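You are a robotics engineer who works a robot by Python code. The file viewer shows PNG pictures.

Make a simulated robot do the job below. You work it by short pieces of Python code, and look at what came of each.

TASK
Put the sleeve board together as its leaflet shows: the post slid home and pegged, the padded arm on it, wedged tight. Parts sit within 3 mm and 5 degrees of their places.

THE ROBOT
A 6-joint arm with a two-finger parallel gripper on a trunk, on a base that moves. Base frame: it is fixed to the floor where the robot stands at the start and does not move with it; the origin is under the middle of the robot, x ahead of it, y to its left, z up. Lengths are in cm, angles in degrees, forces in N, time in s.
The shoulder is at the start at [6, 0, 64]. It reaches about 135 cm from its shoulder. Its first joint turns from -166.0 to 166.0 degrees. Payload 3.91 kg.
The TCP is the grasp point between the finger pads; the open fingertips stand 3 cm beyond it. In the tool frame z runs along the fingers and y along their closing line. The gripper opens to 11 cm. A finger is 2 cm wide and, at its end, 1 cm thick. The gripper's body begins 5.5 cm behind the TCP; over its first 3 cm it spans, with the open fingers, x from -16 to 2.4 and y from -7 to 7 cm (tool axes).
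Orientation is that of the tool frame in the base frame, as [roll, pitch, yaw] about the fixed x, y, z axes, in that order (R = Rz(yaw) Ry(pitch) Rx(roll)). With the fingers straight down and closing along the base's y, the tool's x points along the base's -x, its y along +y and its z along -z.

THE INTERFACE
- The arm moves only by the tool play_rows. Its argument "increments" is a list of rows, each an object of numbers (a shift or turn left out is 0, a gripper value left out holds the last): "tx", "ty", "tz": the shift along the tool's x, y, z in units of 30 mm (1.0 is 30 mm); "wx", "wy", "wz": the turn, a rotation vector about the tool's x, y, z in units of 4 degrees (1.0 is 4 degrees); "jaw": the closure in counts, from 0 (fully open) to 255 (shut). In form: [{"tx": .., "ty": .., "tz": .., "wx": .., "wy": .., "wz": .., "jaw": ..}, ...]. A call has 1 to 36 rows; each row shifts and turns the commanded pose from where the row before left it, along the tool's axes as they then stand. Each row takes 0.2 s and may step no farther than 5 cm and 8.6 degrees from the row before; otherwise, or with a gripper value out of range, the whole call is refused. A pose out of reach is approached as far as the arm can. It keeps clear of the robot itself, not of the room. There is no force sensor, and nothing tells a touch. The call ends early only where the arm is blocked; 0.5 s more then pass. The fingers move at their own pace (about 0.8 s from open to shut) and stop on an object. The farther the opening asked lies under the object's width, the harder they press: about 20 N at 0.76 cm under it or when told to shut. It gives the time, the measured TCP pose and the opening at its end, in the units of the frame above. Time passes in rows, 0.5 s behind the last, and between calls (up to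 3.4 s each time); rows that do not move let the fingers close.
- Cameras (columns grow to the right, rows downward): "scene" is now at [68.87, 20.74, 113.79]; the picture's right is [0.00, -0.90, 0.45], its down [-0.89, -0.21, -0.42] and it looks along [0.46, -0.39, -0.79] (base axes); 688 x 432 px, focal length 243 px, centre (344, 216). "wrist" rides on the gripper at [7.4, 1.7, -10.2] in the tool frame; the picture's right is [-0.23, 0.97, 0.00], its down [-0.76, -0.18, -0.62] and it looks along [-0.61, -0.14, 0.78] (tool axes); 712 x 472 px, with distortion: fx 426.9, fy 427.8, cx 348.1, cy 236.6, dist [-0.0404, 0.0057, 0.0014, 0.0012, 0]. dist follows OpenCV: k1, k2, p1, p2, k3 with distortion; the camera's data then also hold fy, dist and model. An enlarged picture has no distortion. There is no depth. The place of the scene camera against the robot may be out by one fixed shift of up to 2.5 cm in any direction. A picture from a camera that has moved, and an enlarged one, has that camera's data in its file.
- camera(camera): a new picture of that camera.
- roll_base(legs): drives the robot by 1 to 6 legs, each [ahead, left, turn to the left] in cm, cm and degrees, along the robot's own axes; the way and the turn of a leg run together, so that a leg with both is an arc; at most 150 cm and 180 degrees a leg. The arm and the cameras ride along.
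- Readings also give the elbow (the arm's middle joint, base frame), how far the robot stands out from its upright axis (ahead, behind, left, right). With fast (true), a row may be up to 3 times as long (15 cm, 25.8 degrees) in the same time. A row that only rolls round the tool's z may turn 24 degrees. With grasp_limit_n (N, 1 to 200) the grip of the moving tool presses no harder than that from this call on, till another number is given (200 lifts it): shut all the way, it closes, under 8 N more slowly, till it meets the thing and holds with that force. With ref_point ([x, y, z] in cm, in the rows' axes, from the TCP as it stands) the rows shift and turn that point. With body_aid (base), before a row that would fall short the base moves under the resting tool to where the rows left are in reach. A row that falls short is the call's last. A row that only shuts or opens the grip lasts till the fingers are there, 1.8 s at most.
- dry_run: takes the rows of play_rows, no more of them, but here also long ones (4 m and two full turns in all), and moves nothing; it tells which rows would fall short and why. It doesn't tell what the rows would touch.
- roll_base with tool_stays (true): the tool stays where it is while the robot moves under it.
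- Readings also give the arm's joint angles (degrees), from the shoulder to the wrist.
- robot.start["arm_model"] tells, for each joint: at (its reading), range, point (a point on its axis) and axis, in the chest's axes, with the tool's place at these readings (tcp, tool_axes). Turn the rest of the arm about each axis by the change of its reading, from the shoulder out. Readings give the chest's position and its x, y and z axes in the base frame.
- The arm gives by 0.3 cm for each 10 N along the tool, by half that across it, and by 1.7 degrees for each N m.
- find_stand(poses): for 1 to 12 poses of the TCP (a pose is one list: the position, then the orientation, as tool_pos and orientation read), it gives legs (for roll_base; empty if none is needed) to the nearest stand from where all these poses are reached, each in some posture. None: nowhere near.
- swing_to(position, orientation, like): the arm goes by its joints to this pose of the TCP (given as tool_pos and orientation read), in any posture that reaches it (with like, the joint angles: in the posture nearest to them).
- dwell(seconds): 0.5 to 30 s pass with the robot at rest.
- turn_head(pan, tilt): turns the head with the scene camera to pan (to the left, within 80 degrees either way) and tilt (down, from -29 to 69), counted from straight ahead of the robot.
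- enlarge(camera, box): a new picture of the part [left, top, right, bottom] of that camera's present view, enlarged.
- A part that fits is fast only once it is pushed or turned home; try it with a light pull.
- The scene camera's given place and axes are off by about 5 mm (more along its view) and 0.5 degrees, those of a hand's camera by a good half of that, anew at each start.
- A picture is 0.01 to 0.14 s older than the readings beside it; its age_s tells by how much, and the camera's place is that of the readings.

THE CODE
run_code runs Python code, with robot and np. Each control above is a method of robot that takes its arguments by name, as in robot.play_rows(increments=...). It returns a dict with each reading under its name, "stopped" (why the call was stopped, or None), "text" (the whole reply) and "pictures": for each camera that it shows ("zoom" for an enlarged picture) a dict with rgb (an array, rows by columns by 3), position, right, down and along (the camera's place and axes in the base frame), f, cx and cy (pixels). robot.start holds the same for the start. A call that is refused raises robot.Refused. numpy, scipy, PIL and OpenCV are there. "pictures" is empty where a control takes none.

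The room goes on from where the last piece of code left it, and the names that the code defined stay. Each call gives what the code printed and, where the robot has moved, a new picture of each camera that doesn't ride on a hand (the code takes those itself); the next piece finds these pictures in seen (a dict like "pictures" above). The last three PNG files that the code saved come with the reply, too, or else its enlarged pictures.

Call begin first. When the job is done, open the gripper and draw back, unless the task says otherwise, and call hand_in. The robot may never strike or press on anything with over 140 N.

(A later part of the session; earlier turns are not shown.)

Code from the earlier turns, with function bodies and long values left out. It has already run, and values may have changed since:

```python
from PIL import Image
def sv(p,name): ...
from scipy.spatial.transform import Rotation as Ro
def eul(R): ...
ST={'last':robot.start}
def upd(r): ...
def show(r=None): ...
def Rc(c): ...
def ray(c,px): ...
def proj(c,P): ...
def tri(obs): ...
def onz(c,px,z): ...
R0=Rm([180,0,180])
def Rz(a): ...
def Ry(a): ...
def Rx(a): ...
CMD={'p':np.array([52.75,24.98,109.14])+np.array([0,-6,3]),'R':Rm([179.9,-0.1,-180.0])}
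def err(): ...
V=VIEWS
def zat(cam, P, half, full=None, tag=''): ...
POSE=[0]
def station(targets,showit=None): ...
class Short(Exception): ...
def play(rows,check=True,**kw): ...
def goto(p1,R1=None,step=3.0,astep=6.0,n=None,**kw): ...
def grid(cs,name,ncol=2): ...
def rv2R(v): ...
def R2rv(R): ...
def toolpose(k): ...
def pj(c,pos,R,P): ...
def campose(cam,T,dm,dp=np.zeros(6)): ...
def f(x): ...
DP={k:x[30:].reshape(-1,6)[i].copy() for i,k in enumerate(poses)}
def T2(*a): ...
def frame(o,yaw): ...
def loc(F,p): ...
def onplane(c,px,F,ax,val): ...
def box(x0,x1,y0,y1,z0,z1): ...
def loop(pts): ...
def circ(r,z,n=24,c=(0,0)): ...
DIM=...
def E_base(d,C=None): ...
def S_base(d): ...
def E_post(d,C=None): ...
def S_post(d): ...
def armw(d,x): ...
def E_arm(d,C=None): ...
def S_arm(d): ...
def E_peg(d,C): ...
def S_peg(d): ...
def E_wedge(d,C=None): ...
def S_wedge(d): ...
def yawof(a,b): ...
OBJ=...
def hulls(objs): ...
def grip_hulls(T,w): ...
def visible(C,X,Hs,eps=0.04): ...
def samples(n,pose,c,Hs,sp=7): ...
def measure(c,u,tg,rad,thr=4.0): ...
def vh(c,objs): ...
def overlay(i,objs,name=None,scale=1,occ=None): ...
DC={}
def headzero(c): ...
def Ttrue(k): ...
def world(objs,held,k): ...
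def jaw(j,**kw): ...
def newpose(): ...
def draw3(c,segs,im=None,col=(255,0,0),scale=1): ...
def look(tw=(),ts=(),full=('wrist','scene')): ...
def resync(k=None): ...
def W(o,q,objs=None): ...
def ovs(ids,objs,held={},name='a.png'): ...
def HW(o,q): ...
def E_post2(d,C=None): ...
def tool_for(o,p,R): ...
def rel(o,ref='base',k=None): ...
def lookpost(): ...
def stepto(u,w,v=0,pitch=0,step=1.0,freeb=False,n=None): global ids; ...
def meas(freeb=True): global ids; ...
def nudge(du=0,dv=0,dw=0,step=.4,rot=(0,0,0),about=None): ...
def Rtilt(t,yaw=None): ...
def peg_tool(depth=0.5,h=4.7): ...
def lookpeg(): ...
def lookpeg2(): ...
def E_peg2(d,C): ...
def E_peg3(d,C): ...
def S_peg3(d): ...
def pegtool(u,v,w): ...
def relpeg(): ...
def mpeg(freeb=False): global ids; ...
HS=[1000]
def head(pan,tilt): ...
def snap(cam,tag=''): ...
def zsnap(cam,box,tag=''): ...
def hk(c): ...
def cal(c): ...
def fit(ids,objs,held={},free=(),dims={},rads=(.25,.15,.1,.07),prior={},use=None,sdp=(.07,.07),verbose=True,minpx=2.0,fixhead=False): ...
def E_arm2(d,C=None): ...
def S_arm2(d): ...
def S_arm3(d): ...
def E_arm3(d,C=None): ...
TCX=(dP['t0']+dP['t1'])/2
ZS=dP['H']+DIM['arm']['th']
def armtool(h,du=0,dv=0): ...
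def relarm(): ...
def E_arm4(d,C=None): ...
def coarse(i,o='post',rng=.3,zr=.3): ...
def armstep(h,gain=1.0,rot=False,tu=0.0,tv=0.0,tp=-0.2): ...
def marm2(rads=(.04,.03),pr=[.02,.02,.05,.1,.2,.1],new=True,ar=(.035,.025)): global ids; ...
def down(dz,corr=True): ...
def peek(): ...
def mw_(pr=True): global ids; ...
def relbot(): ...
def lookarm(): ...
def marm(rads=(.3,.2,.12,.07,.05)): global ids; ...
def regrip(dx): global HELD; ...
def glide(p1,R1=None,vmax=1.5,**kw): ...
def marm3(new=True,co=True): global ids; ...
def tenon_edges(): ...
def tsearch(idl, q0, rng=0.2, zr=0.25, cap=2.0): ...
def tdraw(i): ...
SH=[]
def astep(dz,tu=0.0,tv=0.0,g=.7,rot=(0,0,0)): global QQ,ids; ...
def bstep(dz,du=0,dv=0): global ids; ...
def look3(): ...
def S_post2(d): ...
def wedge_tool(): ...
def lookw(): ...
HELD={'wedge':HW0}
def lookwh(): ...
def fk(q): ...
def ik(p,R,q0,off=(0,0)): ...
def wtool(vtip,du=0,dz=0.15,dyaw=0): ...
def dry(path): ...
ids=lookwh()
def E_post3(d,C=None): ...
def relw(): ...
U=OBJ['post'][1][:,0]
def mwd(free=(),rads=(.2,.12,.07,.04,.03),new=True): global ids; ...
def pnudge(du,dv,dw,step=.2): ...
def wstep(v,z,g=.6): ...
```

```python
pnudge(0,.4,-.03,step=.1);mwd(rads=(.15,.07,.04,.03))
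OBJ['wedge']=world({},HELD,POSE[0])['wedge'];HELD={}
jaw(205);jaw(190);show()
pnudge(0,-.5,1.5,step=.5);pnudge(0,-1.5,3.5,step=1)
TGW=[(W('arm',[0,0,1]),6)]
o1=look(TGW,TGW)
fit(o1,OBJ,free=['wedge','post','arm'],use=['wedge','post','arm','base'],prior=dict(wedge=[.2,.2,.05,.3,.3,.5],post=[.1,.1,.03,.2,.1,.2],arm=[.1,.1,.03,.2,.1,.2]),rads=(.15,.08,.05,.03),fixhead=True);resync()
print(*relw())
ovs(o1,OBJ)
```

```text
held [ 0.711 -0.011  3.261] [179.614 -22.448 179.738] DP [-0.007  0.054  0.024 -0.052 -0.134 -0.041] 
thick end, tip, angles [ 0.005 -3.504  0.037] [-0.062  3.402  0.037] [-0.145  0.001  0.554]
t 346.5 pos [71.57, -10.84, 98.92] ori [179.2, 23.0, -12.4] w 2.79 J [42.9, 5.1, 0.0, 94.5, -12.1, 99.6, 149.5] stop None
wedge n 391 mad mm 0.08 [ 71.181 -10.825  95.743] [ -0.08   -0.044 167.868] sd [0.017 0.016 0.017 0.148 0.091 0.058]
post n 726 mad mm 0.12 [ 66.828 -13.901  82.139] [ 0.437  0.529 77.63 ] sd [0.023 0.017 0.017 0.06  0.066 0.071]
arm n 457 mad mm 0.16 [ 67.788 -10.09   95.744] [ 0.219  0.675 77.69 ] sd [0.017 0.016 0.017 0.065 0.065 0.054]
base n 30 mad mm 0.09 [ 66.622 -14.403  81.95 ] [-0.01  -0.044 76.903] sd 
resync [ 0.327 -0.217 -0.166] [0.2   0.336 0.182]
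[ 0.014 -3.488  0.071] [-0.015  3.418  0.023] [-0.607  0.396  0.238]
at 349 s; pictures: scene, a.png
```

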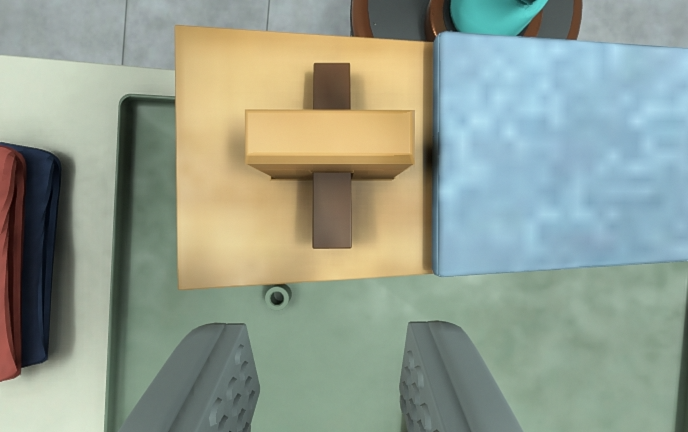

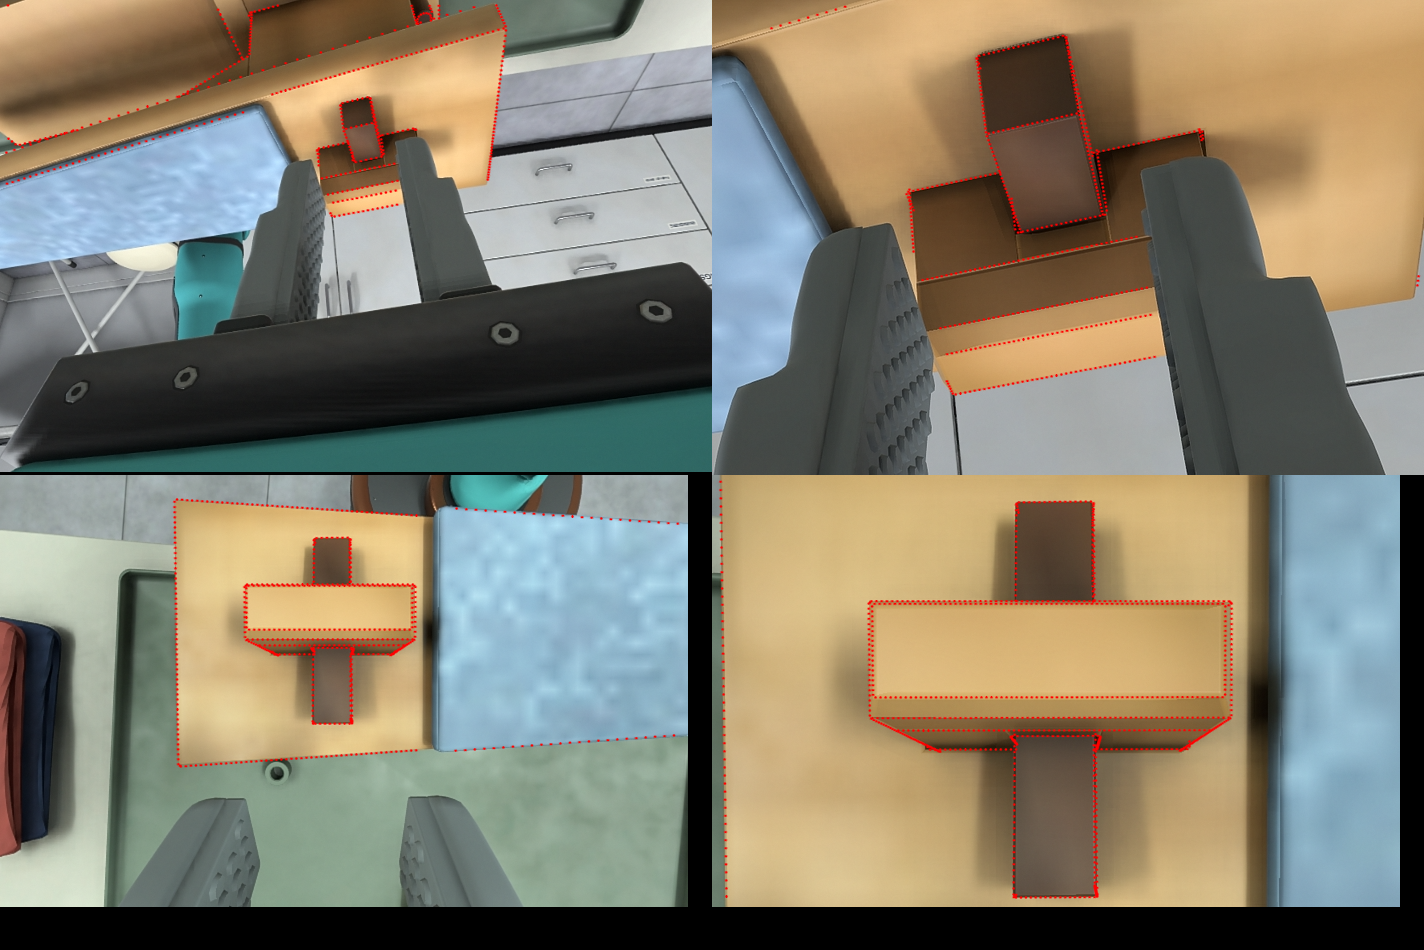

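```python
goto(CMD['p']+[0,0,2],Rtilt(0,167.4),astep=5);goto(CMD['p']+[0,0,3])
head(0,28);jaw(116)
Rq=OBJ['post'][1]@Rz(180)@R0
def pinch_pose(h,v=-1.3): return W('arm',[0,0,0])+OBJ['post'][1]@np.array([0,v,h+3.0]),Rq
goto(pinch_pose(6)[0],Rq,astep=6);show()
def lookq(): return look(TGW,[(W('arm',[-1,-2,1]),4)])
p1_=lookq()
goto(*pinch_pose(2.2),step=1);p2_=lookq()
fit(p1_+p2_,OBJ,use=['wedge','post','arm'],rads=(.25,.15,.08,.05,.03),sdp=(.1,.07));print(DP[POSE[0]],DC[HS[0]]);resync()
def reltool():
    p,R=Ttrue(POSE[0]);return OBJ['post'][1].T@(p+R@[0,0,3]-W('arm',[0,0,0])),R2rv(OBJ['post'][1].T@R@Rq.T@OBJ['post'][1])
print(reltool())
ovs(p2_,OBJ)
```

```text
t 356.6 pos [69.04, -10.34, 104.78] ori [-179.7, 0.8, 77.4] w 5.99 J [48.3, -3.5, 0.0, 96.3, -0.8, 86.9, 54.5] stop None
wedge n 816 mad mm 0.11 [ 71.181 -10.825  95.743] [ -0.08   -0.044 167.868] sd 
post n 1832 mad mm 0.11 [ 66.828 -13.901  82.139] [ 0.437  0.529 77.63 ] sd 
arm n 817 mad mm 0.17 [ 67.788 -10.09   95.744] [ 0.219  0.675 77.69 ] sd 
[ 0.138  0.059  0.065  0.159  0.264 -0.008] [-0.071 -0.004 -0.009  0.095 -0.068 -0.232]
resync [ 0.045 -0.057  0.168] [ 0.046  0.134 -0.27 ]
(array([-0.046, -1.348,  2.368]), array([ 0.143, -0.018, -0.268]))
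at 358 s; pictures: scene, a.png
```

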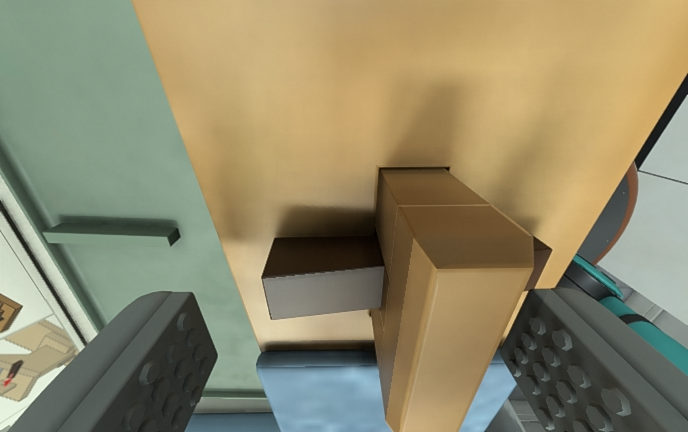

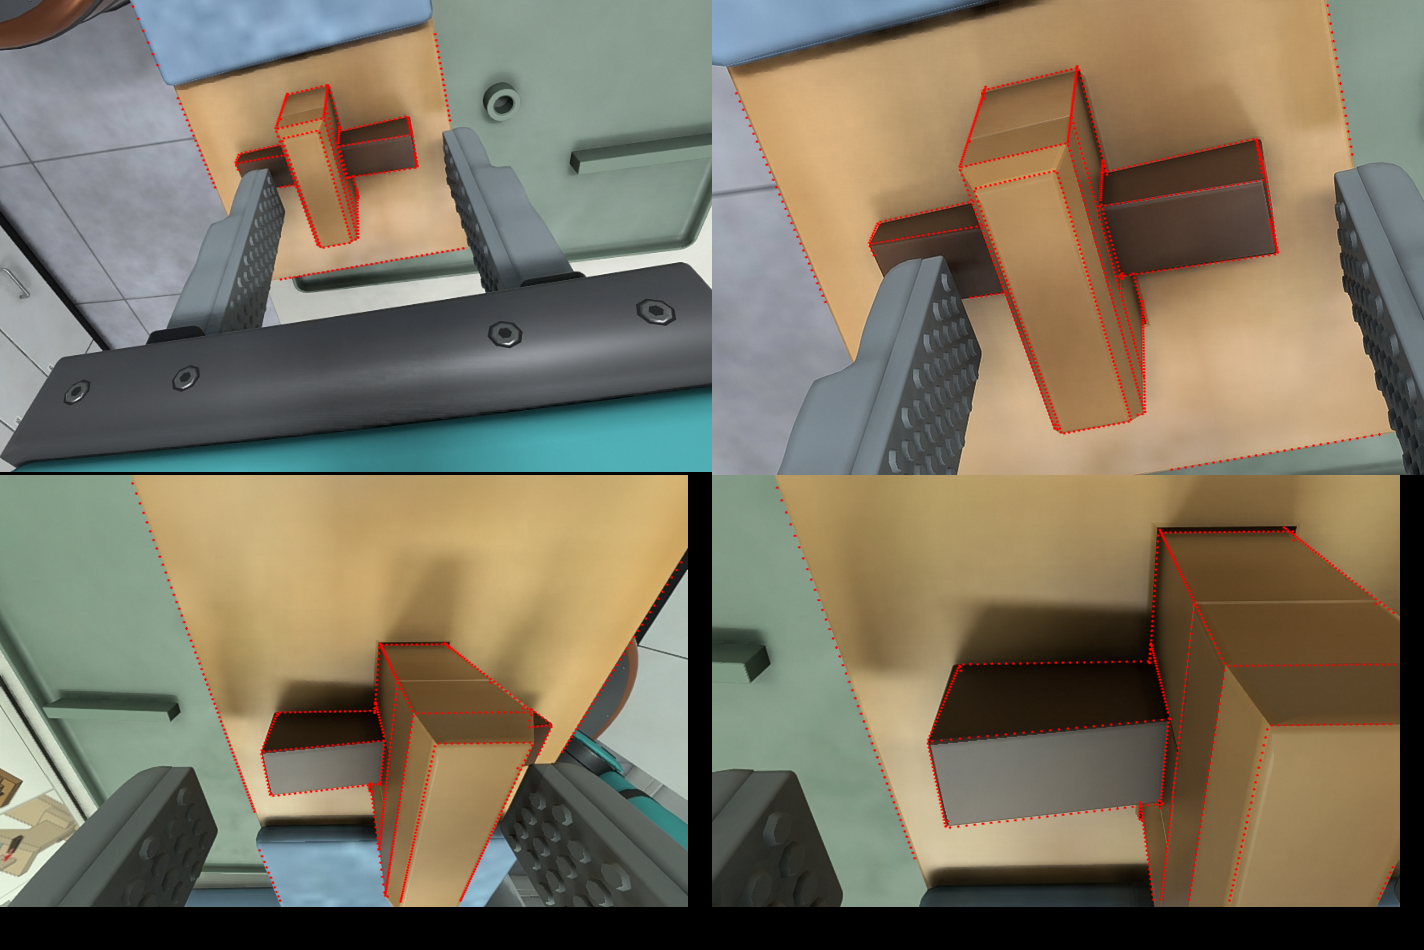

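```python
def mq(free=()):
    global ids
    ids=lookq()
    fit(ids,OBJ,free=list(free),use=['wedge','post','arm'] ,prior=dict(wedge=[.4,.15,.02,.3,.3,1]),rads=(.2,.12,.07,.04,.03),sdp=(.1,.1),fixhead=True,verbose=False);print('tool',*reltool(),'wedge',*relw(),'width',ST['last']['width'])
t,_=reltool();pnudge(-t[0],-1.3-t[1],1.35-t[2],step=.25);mq()
t,_=reltool();pnudge(0,(-1.3-t[1])*.5,1.19-t[2],step=.1);mq()
jaw(148);mq()
ovs(ids,OBJ)
```

```text
tool [-0.009 -1.257  1.431] [ 0.213  0.039 -0.358] wedge [ 0.014 -3.488  0.071] [-0.015  3.418  0.023] [-0.607  0.396  0.238] width 5.99
tool [ 0.055 -1.28   1.127] [ 0.248 -0.161 -0.335] wedge [ 0.014 -3.488  0.071] [-0.015  3.418  0.023] [-0.607  0.396  0.238] width 5.99
tool [ 0.055 -1.205  1.127] [ 0.528 -0.115 -0.35 ] wedge [ 0.014 -3.488  0.071] [-0.015  3.418  0.023] [-0.607  0.396  0.238] width 4.61
at 361 s; pictures: scene, a.png
```

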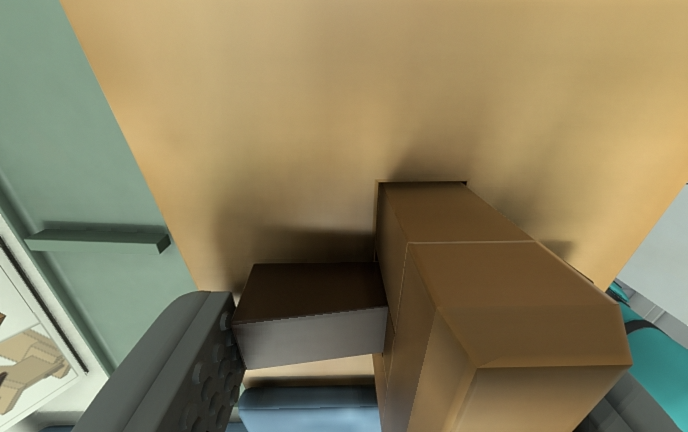

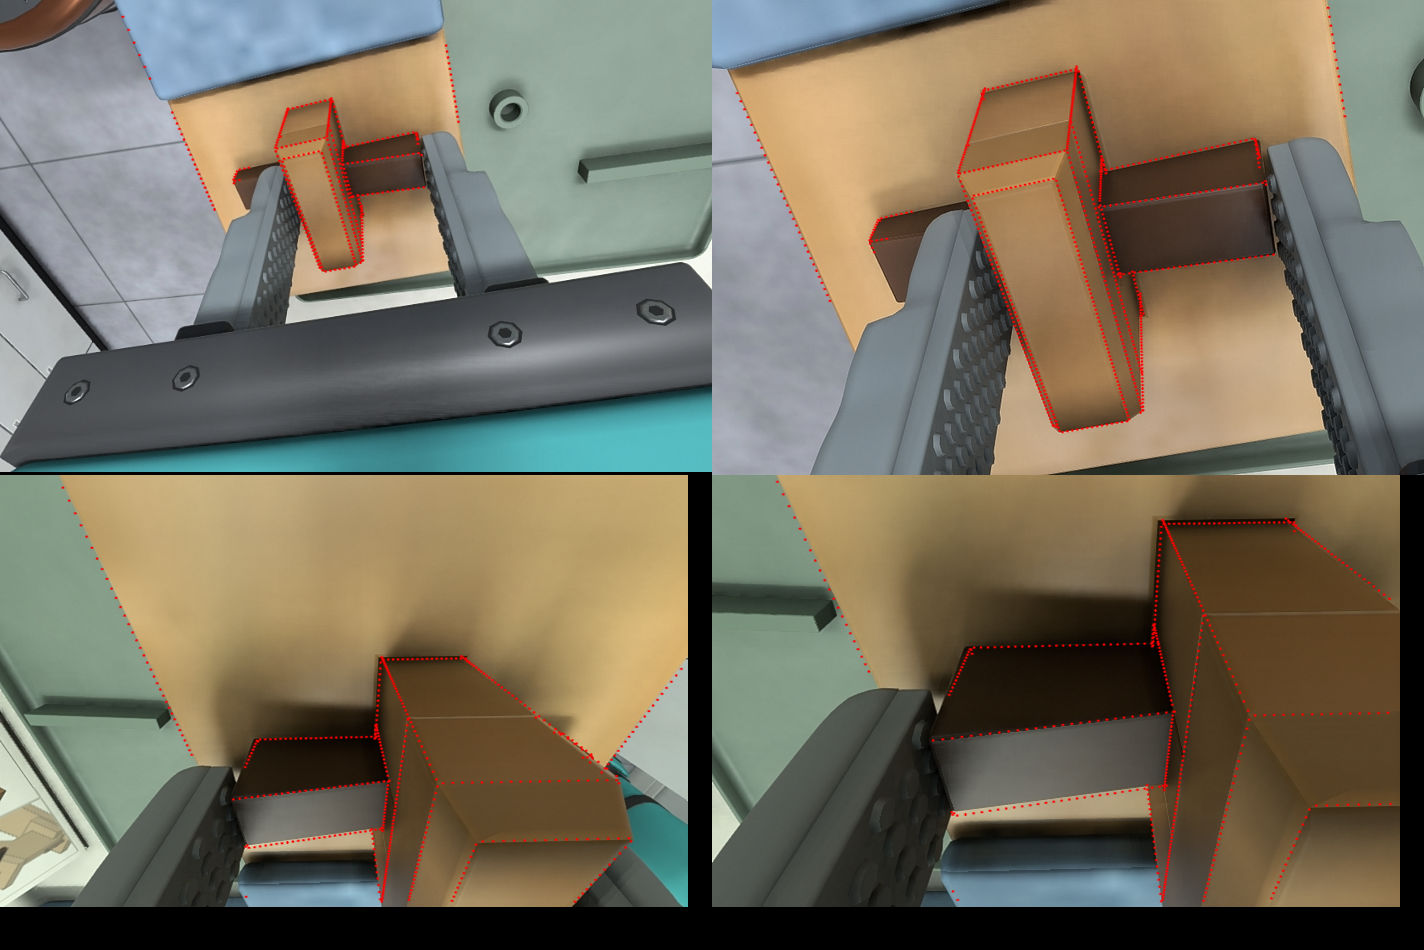

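```python
pnudge(0,0,.08)
jaw(255,grasp_limit_n=7);upd(robot.dwell(seconds=1));show();mq(['wedge'])
jaw(255,grasp_limit_n=200);upd(robot.dwell(seconds=1.5));show();mq(['wedge'])
ovs(ids,OBJ)
```

```text
t 367.9 pos [69.05, -10.26, 99.87] ori [-179.5, 0.6, 77.6] w 3.96 J [48.3, -3.5, 0.0, 101.3, -0.7, 82.0, 54.4] stop None
tool [ 0.108 -1.129  1.199] [ 0.059  0.002 -0.235] wedge [-0.023 -3.442  0.078] [0.046 3.464 0.094] [ 0.152 -0.13  -0.573] width 3.96
t 372.9 pos [69.08, -10.3, 99.87] ori [-179.3, 0.6, 77.5] w 3.75 J [48.3, -3.3, 0.0, 101.2, -0.8, 82.2, 54.4] stop None
tool [ 0.125 -1.047  1.212] [-0.292 -0.16  -0.222] wedge [-0.012 -3.148  0.08 ] [0.083 3.758 0.122] [ 0.406 -0.349 -0.788] width 3.75
at 374 s; pictures: scene, a.png
```

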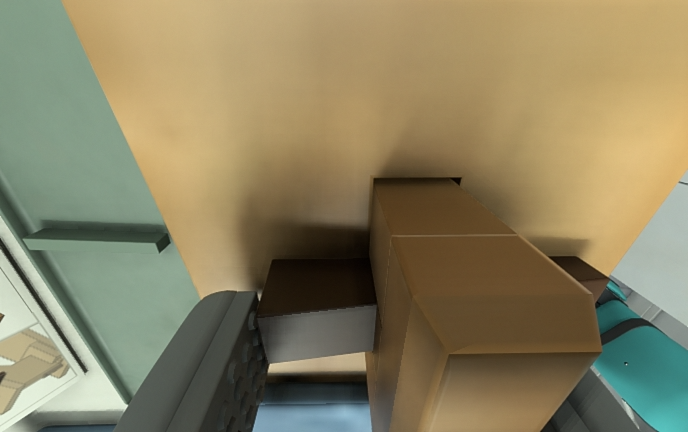

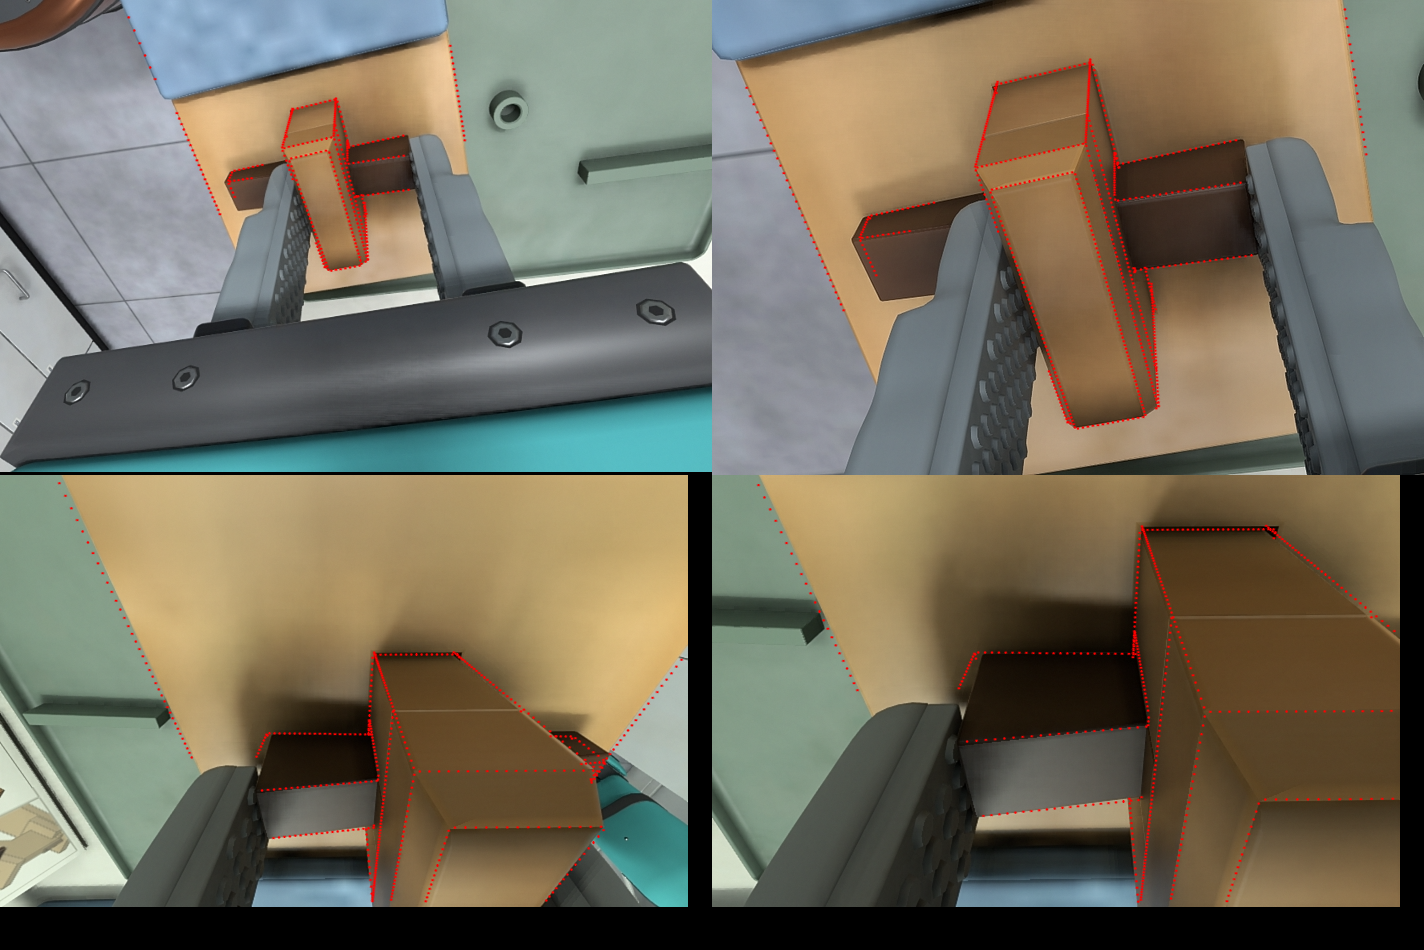

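```python
upd(robot.dwell(seconds=1));print(ST['last']['width'])
jaw(150);jaw(116);show()
pnudge(0,0,2,step=.5);pnudge(0,0,4,step=1.5)
q1=lookq();q,Q=OBJ['wedge'];OBJ['wedge']=(q+OBJ['post'][1]@[0,.12,0],Q)
head(0,0);goto(W('arm',[12,-1,14]),Rq);q2=look([],TGW)
goto(W('arm',[6,-6,14]),Rtilt(0,-13),astep=6);q3=look(TGW,[])
fit(q1+q2+q3,OBJ,free=['wedge','post','arm'],use=['wedge','post','arm','base'],prior=dict(wedge=[.2,.2,.05,.3,.3,.5],post=[.1,.1,.05,.3,.2,.3],arm=[.1,.1,.05,.3,.2,.3]),rads=(.2,.12,.08,.05,.03));resync()
print(*relw())
ovs(q2[1:],OBJ)
```

```text
3.58
t 378.4 pos [69.03, -10.29, 99.83] ori [-179.6, 0.5, 77.6] w 5.98 J [48.4, -3.4, 0.0, 101.3, -0.6, 82.0, 54.4] stop None
wedge n 727 mad mm 0.10 [ 70.518 -10.672  95.729] [  0.66    0.001 167.523] sd [0.014 0.015 0.018 0.155 0.101 0.055]
post n 1512 mad mm 0.10 [ 66.827 -13.778  82.105] [ 0.371  0.287 77.415] sd [0.018 0.016 0.018 0.057 0.056 0.051]
arm n 1014 mad mm 0.10 [ 67.704 -10.077  95.68 ] [ 0.111  0.551 77.527] sd [0.014 0.014 0.016 0.055 0.085 0.043]
base n 155 mad mm 0.33 [ 66.622 -14.403  81.95 ] [-0.01  -0.044 76.903] sd 
resync [-0.275  0.211 -0.176] [-0.248 -0.208  0.244]
[-0.03  -2.837  0.066] [-0.043  4.07   0.022] [0.373 0.372 0.108]
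at 387 s; pictures: scene, a.png
```

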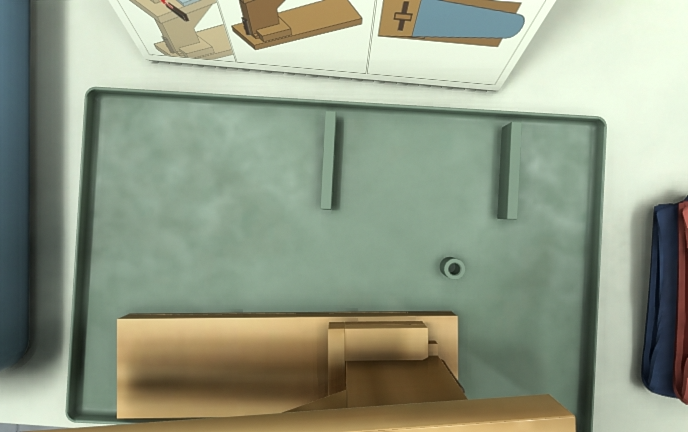

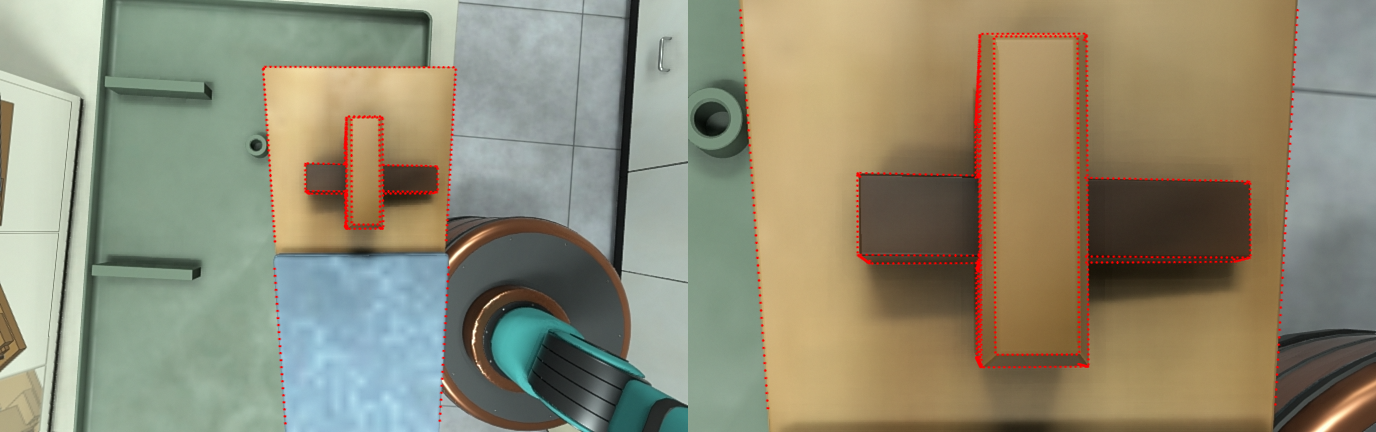

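```python
goto([78,-14,110],Rtilt(20,-17));head(0,-15)
newpose();s=snap('scene');sv(s,'a.png')
print(ST['last']['tool_pos'])
```

```text
[78.12, -14.1, 110.05]
at 390 s; pictures: scene, a.png
```

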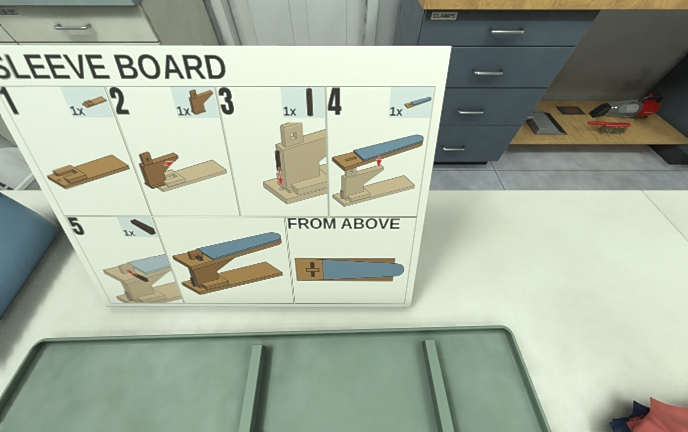

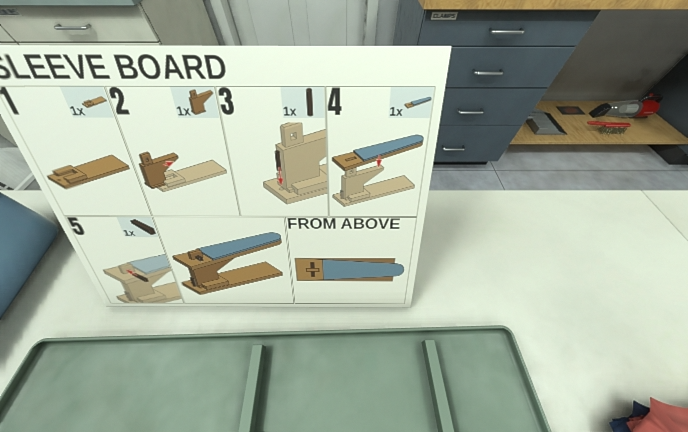

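```python
w=snap('wrist');z=zsnap('scene',[270,235,385,307])
Pl=tri([(cal(s),(313,269)),(cal(V[5]),(252,47))])[0];print(Pl)
zw=zat('wrist',Pl,3,cal(w));print(proj(cal(w),Pl))
sv(w,'a.png');Image.fromarray(z['rgb'][100:310,130:360]).resize((1150,1050),Image.LANCZOS).save('b.png')
if zw is not None: sv(zw,'c.png')
```

```text
[103.068 -17.571  86.032]
[419.237 155.612]
at 390 s; pictures: a.png, b.png, c.png
```

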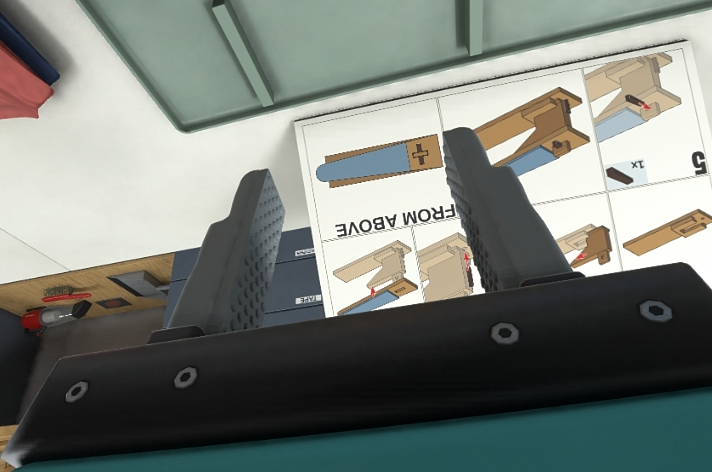

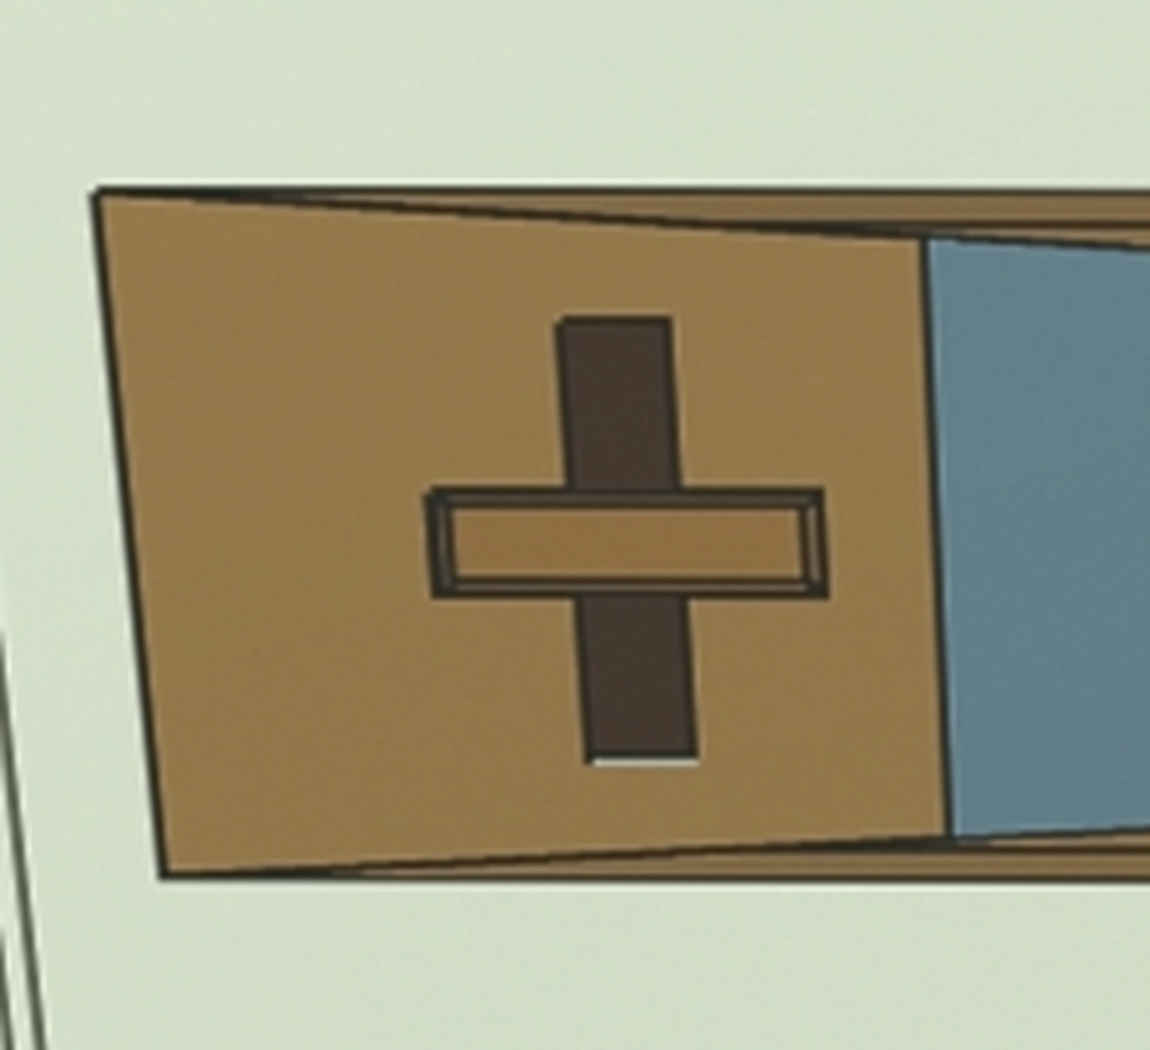

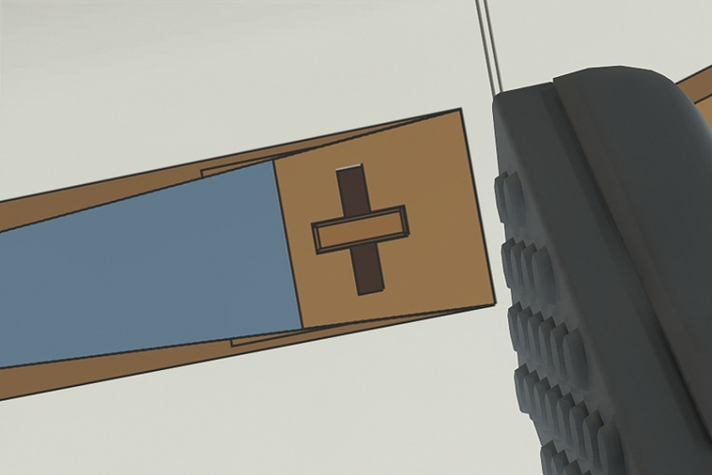

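```python
r=robot.camera(camera='wrist')
from PIL import Image
Image.fromarray(r['pictures']['wrist']['rgb']).save('w_now.png')
r2=robot.camera(camera='scene')
Image.fromarray(r2['pictures']['scene']['rgb']).save('s_now.png')
print(r2['text'])
print(relw())
```

```text
taken
(array([-0.03 , -2.837,  0.066]), array([-0.043,  4.07 ,  0.022]), array([0.373, 0.372, 0.108]))
at 390 s; pictures: w_now.png, s_now.png
```

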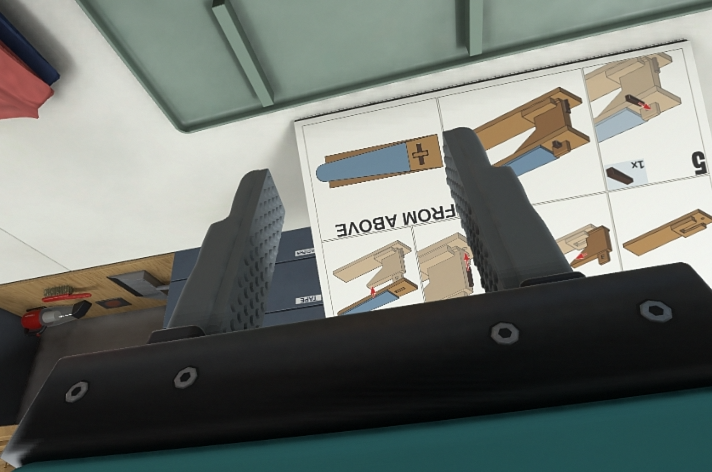

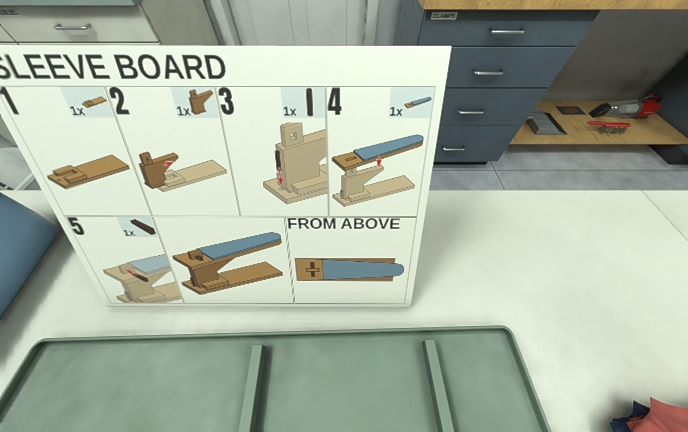

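```python
a=robot.enlarge(camera='scene',box=[285,245,345,295]); Image.fromarray(a['pictures']['zoom']['rgb']).save('l1.png')
a2=robot.enlarge(camera='scene',box=[165,232,245,302]); Image.fromarray(a2['pictures']['zoom']['rgb']).save('l2.png')
a3=robot.enlarge(camera='scene',box=[80,215,185,305]); Image.fromarray(a3['pictures']['zoom']['rgb']).save('l3.png')
print(a['pictures']['zoom']['rgb'].shape)
```

```text
(432, 688, 3)
at 390 s; pictures: l1.png, l2.png, l3.png
```

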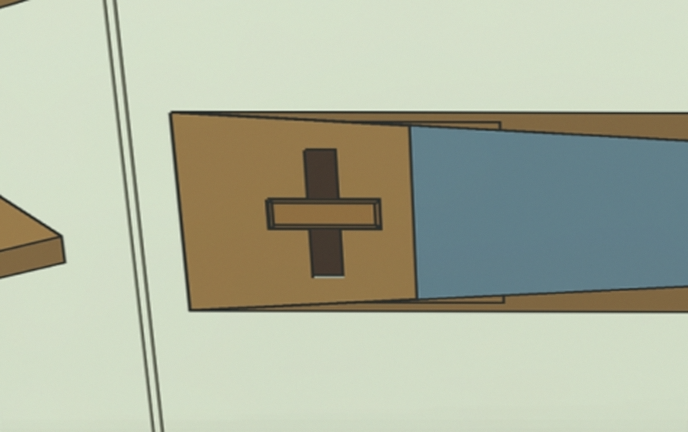

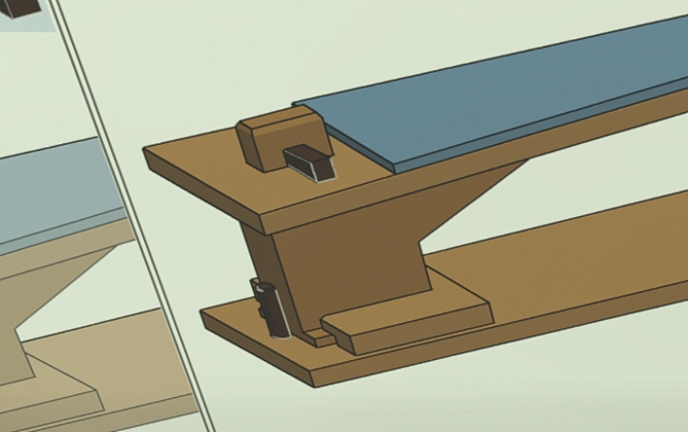

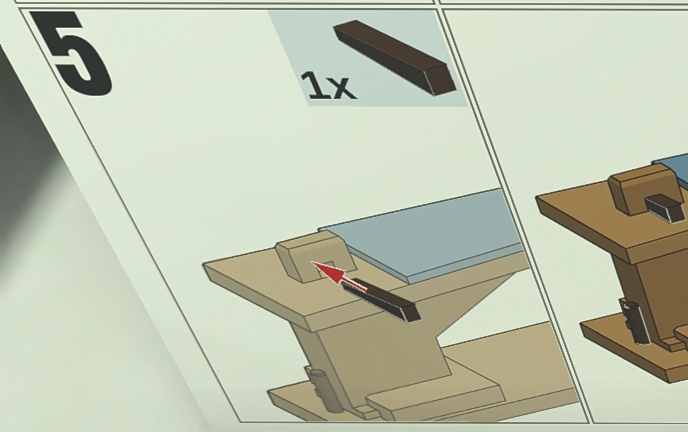

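```python
print(CMD['p'], ST['last']['joint angles'])
p,R=pinch_pose(9.0,v=-0.5)
print(p, Ro.from_matrix(R).as_euler('xyz',degrees=True))
goto(p+[0,0,3],R)
show()
head(0,28)
show()
mq(free=['wedge'])
r=robot.camera(camera='wrist');Image.fromarray(r['pictures']['wrist']['rgb']).save('w_now.png')
```

```text
[ 78. -14. 110.] [48.0, -0.3, 0.0, 88.6, 10.5, 74.6, -32.1]
[ 68.281 -10.144 107.676] [-179.563    0.529   77.63 ]
t 393.2 pos [68.39, -10.39, 110.65] ori [-179.5, 0.3, 77.6] w 5.98 J [48.9, -3.3, 0.0, 89.9, -0.4, 93.4, 53.5] stop None
t 394.7 pos [68.41, -10.4, 110.65] ori [-179.4, 0.2, 77.7] w 5.98 J [48.9, -3.3, 0.0, 89.8, -0.5, 93.6, 53.4] stop None
tool [-0.086 -0.481 11.881] [ 0.172 -0.128  0.119] wedge [-0.044 -2.822  0.078] [-0.05   4.084  0.02 ] [0.292 0.484 0.05 ] width 5.98
at 395 s; pictures: scene, w_now.png
```

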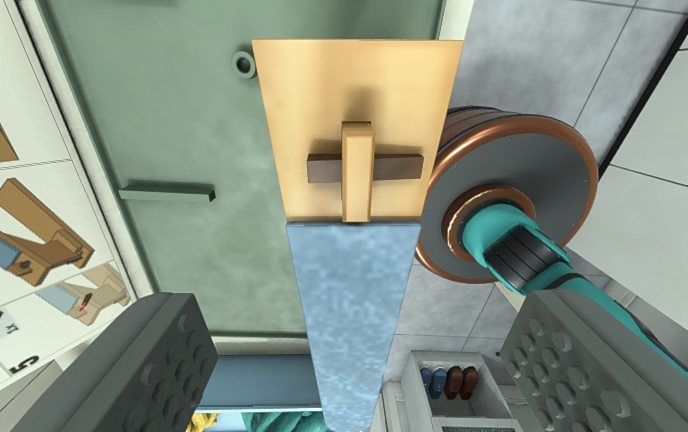

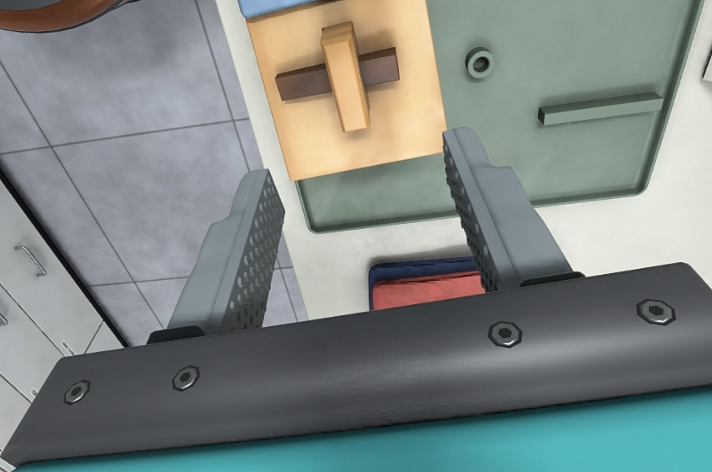

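```python
print(DIM['arm'])
TH=8.0
Rb=Ro.from_rotvec(np.radians(TH)*OBJ['post'][1][:,0]).as_matrix()@Rq
def rev_pose(v,h):
    c=W('arm',[0,0,0])+OBJ['post'][1]@np.array([0,v,h])
    return c-Rb@[0,0,3.0],Rb
jaw(14)
goto(*rev_pose(-0.5,3.0),step=2.0)
show()
def tips():
    p,R=Ttrue(POSE[0]);w=ST['last']['width']
    return [OBJ['post'][1].T@(p+R@[0,s*w/2,3]-W('arm',[0,0,0])) for s in(-1,1)]
mq(free=['wedge']);print(tips())
r=robot.camera(camera='wrist');Image.fromarray(r['pictures']['wrist']['rgb']).save('w_now.png')
```

```text
{'ml': np.float64(2.5339532484780323), 'mw': np.float64(0.8337995571719056), 'a0': np.float64(-6.4383116160412195), 'w0': np.float64(5.447594090711105), 'w1': np.float64(2.9678384295382028), 'a1': 32.6, 'th': np.float64(1.7711459831316494), 'p0': 4.0, 'ph': 0.8, 'po': np.float64(-0.02583856930046273), 'po1': np.float64(-0.05688580987119466), 'pz': np.float64(0.5477028050141861)}
t 397.2 pos [68.73, -10.16, 101.87] ori [-171.8, 0.3, 77.7] w 10.43 J [46.9, -1.5, 0.0, 97.5, -4.9, 90.6, 55.8] stop None
tool [ 0.085 -0.43   3.122] [ 8.063 -0.008  0.046] wedge [-0.043 -2.828  0.059] [-0.085  4.077 -0.053] [0.941 0.934 0.351] width 10.43
[array([0.061, 4.732, 3.859]), array([ 0.109, -5.593,  2.385])]
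at 397 s; pictures: scene, w_now.png
```

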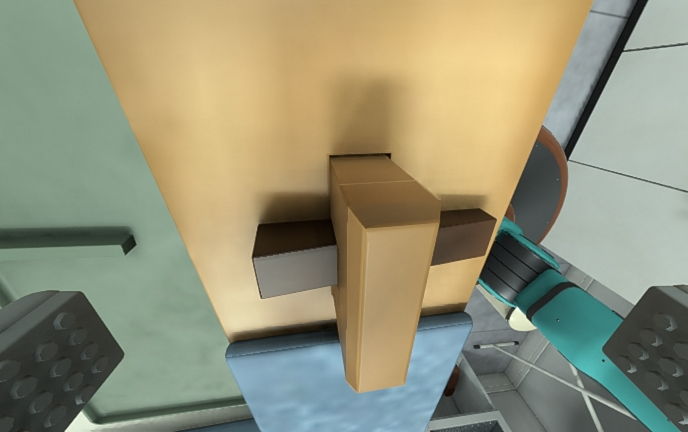

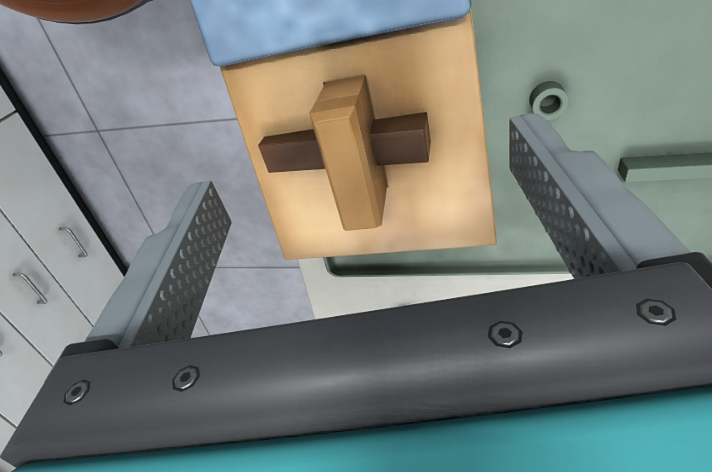

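```python
c=robot.camera(camera='scene')['pictures']['scene']
print(OBJ['post'][1].T@(np.array(c['position'])-W('arm',[0,0,0])))
pnudge(-0.08,-0.07,-2.4,step=0.8)
mq(free=['wedge']);print(tips())
r=robot.camera(camera='wrist');Image.fromarray(r['pictures']['wrist']['rgb']).save('w_now.png')
```

```text
[-5.082 -1.187  7.483]
tool [-0.135 -0.534  0.664] [ 7.868  0.08  -0.11 ] wedge [-0.068 -2.824  0.045] [-0.084  4.082 -0.054] [1.625 0.826 0.137] width 10.43
[array([-0.144,  4.631,  1.383]), array([-0.126, -5.699, -0.056])]
at 399 s; pictures: scene, w_now.png
```

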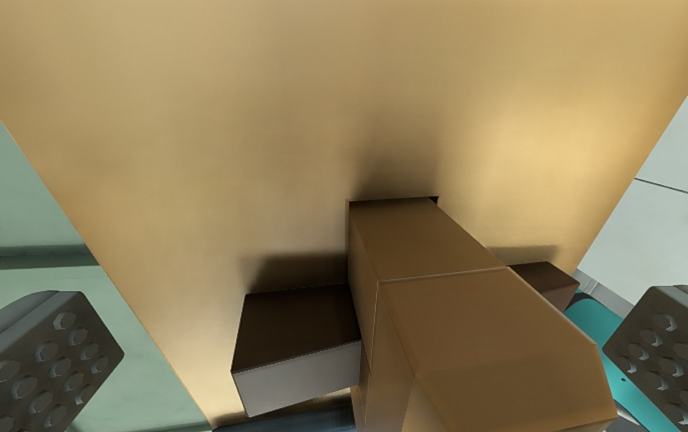

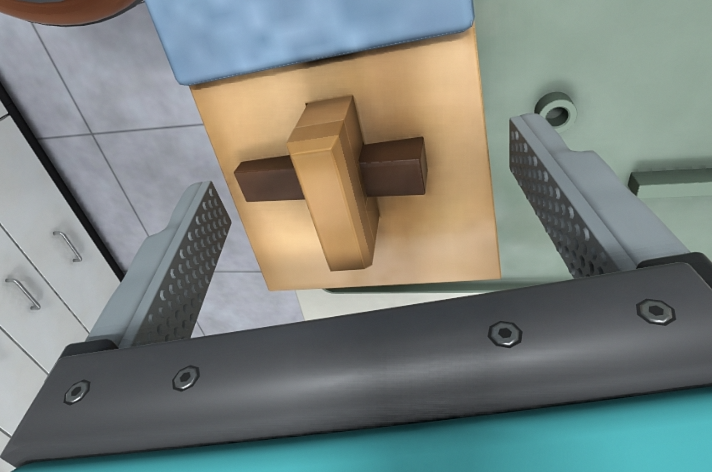

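```python
f=snap('scene','full');print({k:v for k,v in cal(f).items()} if isinstance(cal(f),dict) else cal(f))
pnudge(0.10,0.0,-1.02,step=0.35)
J=lambda w:int(round(255*(1-(w-0.03)/11.02)))
jaw(J(9.75))
mq(free=['wedge']);print(tips())
r=robot.camera(camera='wrist');Image.fromarray(r['pictures']['wrist']['rgb']).save('w_now.png')
```

```text
{'position': array([ 68.268, -14.564,  99.585]), 'right': array([-0.965,  0.216,  0.151]), 'down': array([0.262, 0.852, 0.452]), 'along': array([-0.031,  0.476, -0.879]), 'f': 243.4, 'cx': 344.0, 'cy': 216.0, 'age_s': 0.084, 'rgb': array([[[177, 153, 108],
        [177, 152, 107],
        [177, 153, 107],
        ...,
        [202, 172, 114],
        [201, 171, 113],
        [200, 171, 113]],

       [[177, 153, 107],
        [177, 153, 107],
        [178, 154, 108],
        ...,
        [198, 169, 111],
        [199, 170, 111],
        [198, 169, 110]],

       [[178, 152, 107],
        [177, 152, 106],
        [178, 154, 107],
        ...,
        [198, 170, 111],
        [198, 169, 111],
        [197, 168, 110]],

       ...,

       [[ 60,  61,  54],
        [ 60,  61,  54],
        [ 59,  60,  53],
        ...,
        [ 58,  58,  49],
        [ 60,  60,  50],
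        [ 58,  57,  48]],

       [[ 59,  60,  54],
        [ 59,  59,  53],
        [ 60,  61,  54],
        ...,
        [ 60,  59,  51],
        [ 58,  57,  49],
        [ 58,  57,  48]],

       [[ 60,  61,  54],
        [ 59,  60,  54],
        [ 58,  60,  53],
        ...,
        [ 59,  57,  49],
        [ 58,  56,  48],
        [ 58,  56,  48]]], shape=(432, 688, 3), dtype=uint8), 'cam': 'scene', 'tag': 'full', 'tp': array([ 68.82, -10.47,  99.26]), 'tR': array([[ 0.213,  0.967, -0.14 ],
       [ 0.977, -0.212,  0.025],
       [-0.005, -0.143, -0.99 ]]), 'J': array([47.1, -1.2,  0. , 99.8, -4.9, 87.9, 55.9]), 'cp': array([ 68.682, -10.346,  99.244]), 'cR': array([[ 0.214,  0.966, -0.145],
       [ 0.977, -0.213,  0.023],
       [-0.009, -0.147, -0.989]]), 'head': [0.0, 27.9], 'chest': ([31.83, 31.66, 63.9], [[1.0, 0.0021, -0.0023], [-0.0021, 1.0, 0.0015], [0.0023, -0.0015, 1.0]]), 'id': 581, 'w': 10.43, 'pose': 150, 'hs': 1012, 'fy': 243.4}
tool [-0.067 -0.513 -0.393] [ 7.872  0.152 -0.099] wedge [-0.071 -2.852  0.062] [-0.071  4.053 -0.057] [1.318 0.993 0.002] width 9.71
[array([-0.076,  4.295,  0.278]), array([-0.059, -5.322, -1.063])]
at 400 s; pictures: scene, w_now.png
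```

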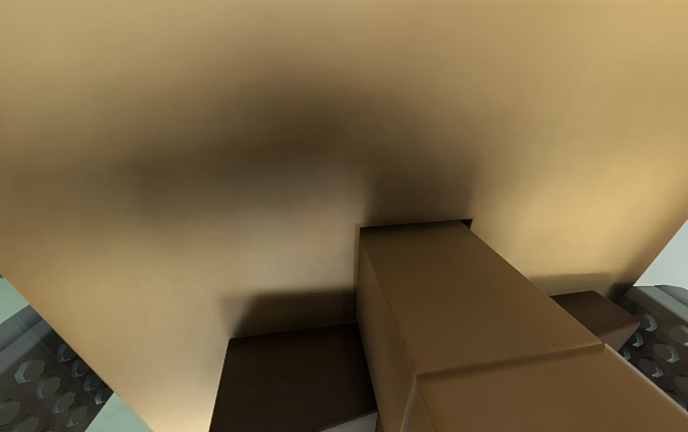

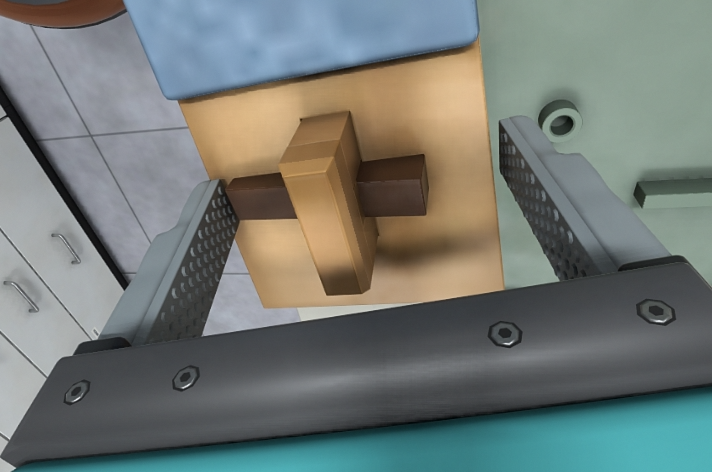

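```python
r=jaw(J(8.87),grasp_limit_n=7);print(r['width'])
for i in range(3):
    r=upd(robot.dwell(seconds=0.5));print(r['clock'],r['width'])
mq(free=['wedge']);print(tips())
r=robot.camera(camera='wrist');Image.fromarray(r['pictures']['wrist']['rgb']).save('w_now.png')
```

```text
9.26
405.8 9.25
406.3 9.2
406.8 9.21
tool [-0.076 -0.561 -0.352] [8.072 0.289 0.007] wedge [-0.068 -2.997  0.077] [-0.059  3.909 -0.011] [ 1.658  0.728 -0.077] width 9.21
[array([-0.092,  3.998,  0.3  ]), array([-0.06 , -5.119, -1.004])]
at 407 s; pictures: scene, w_now.png
```

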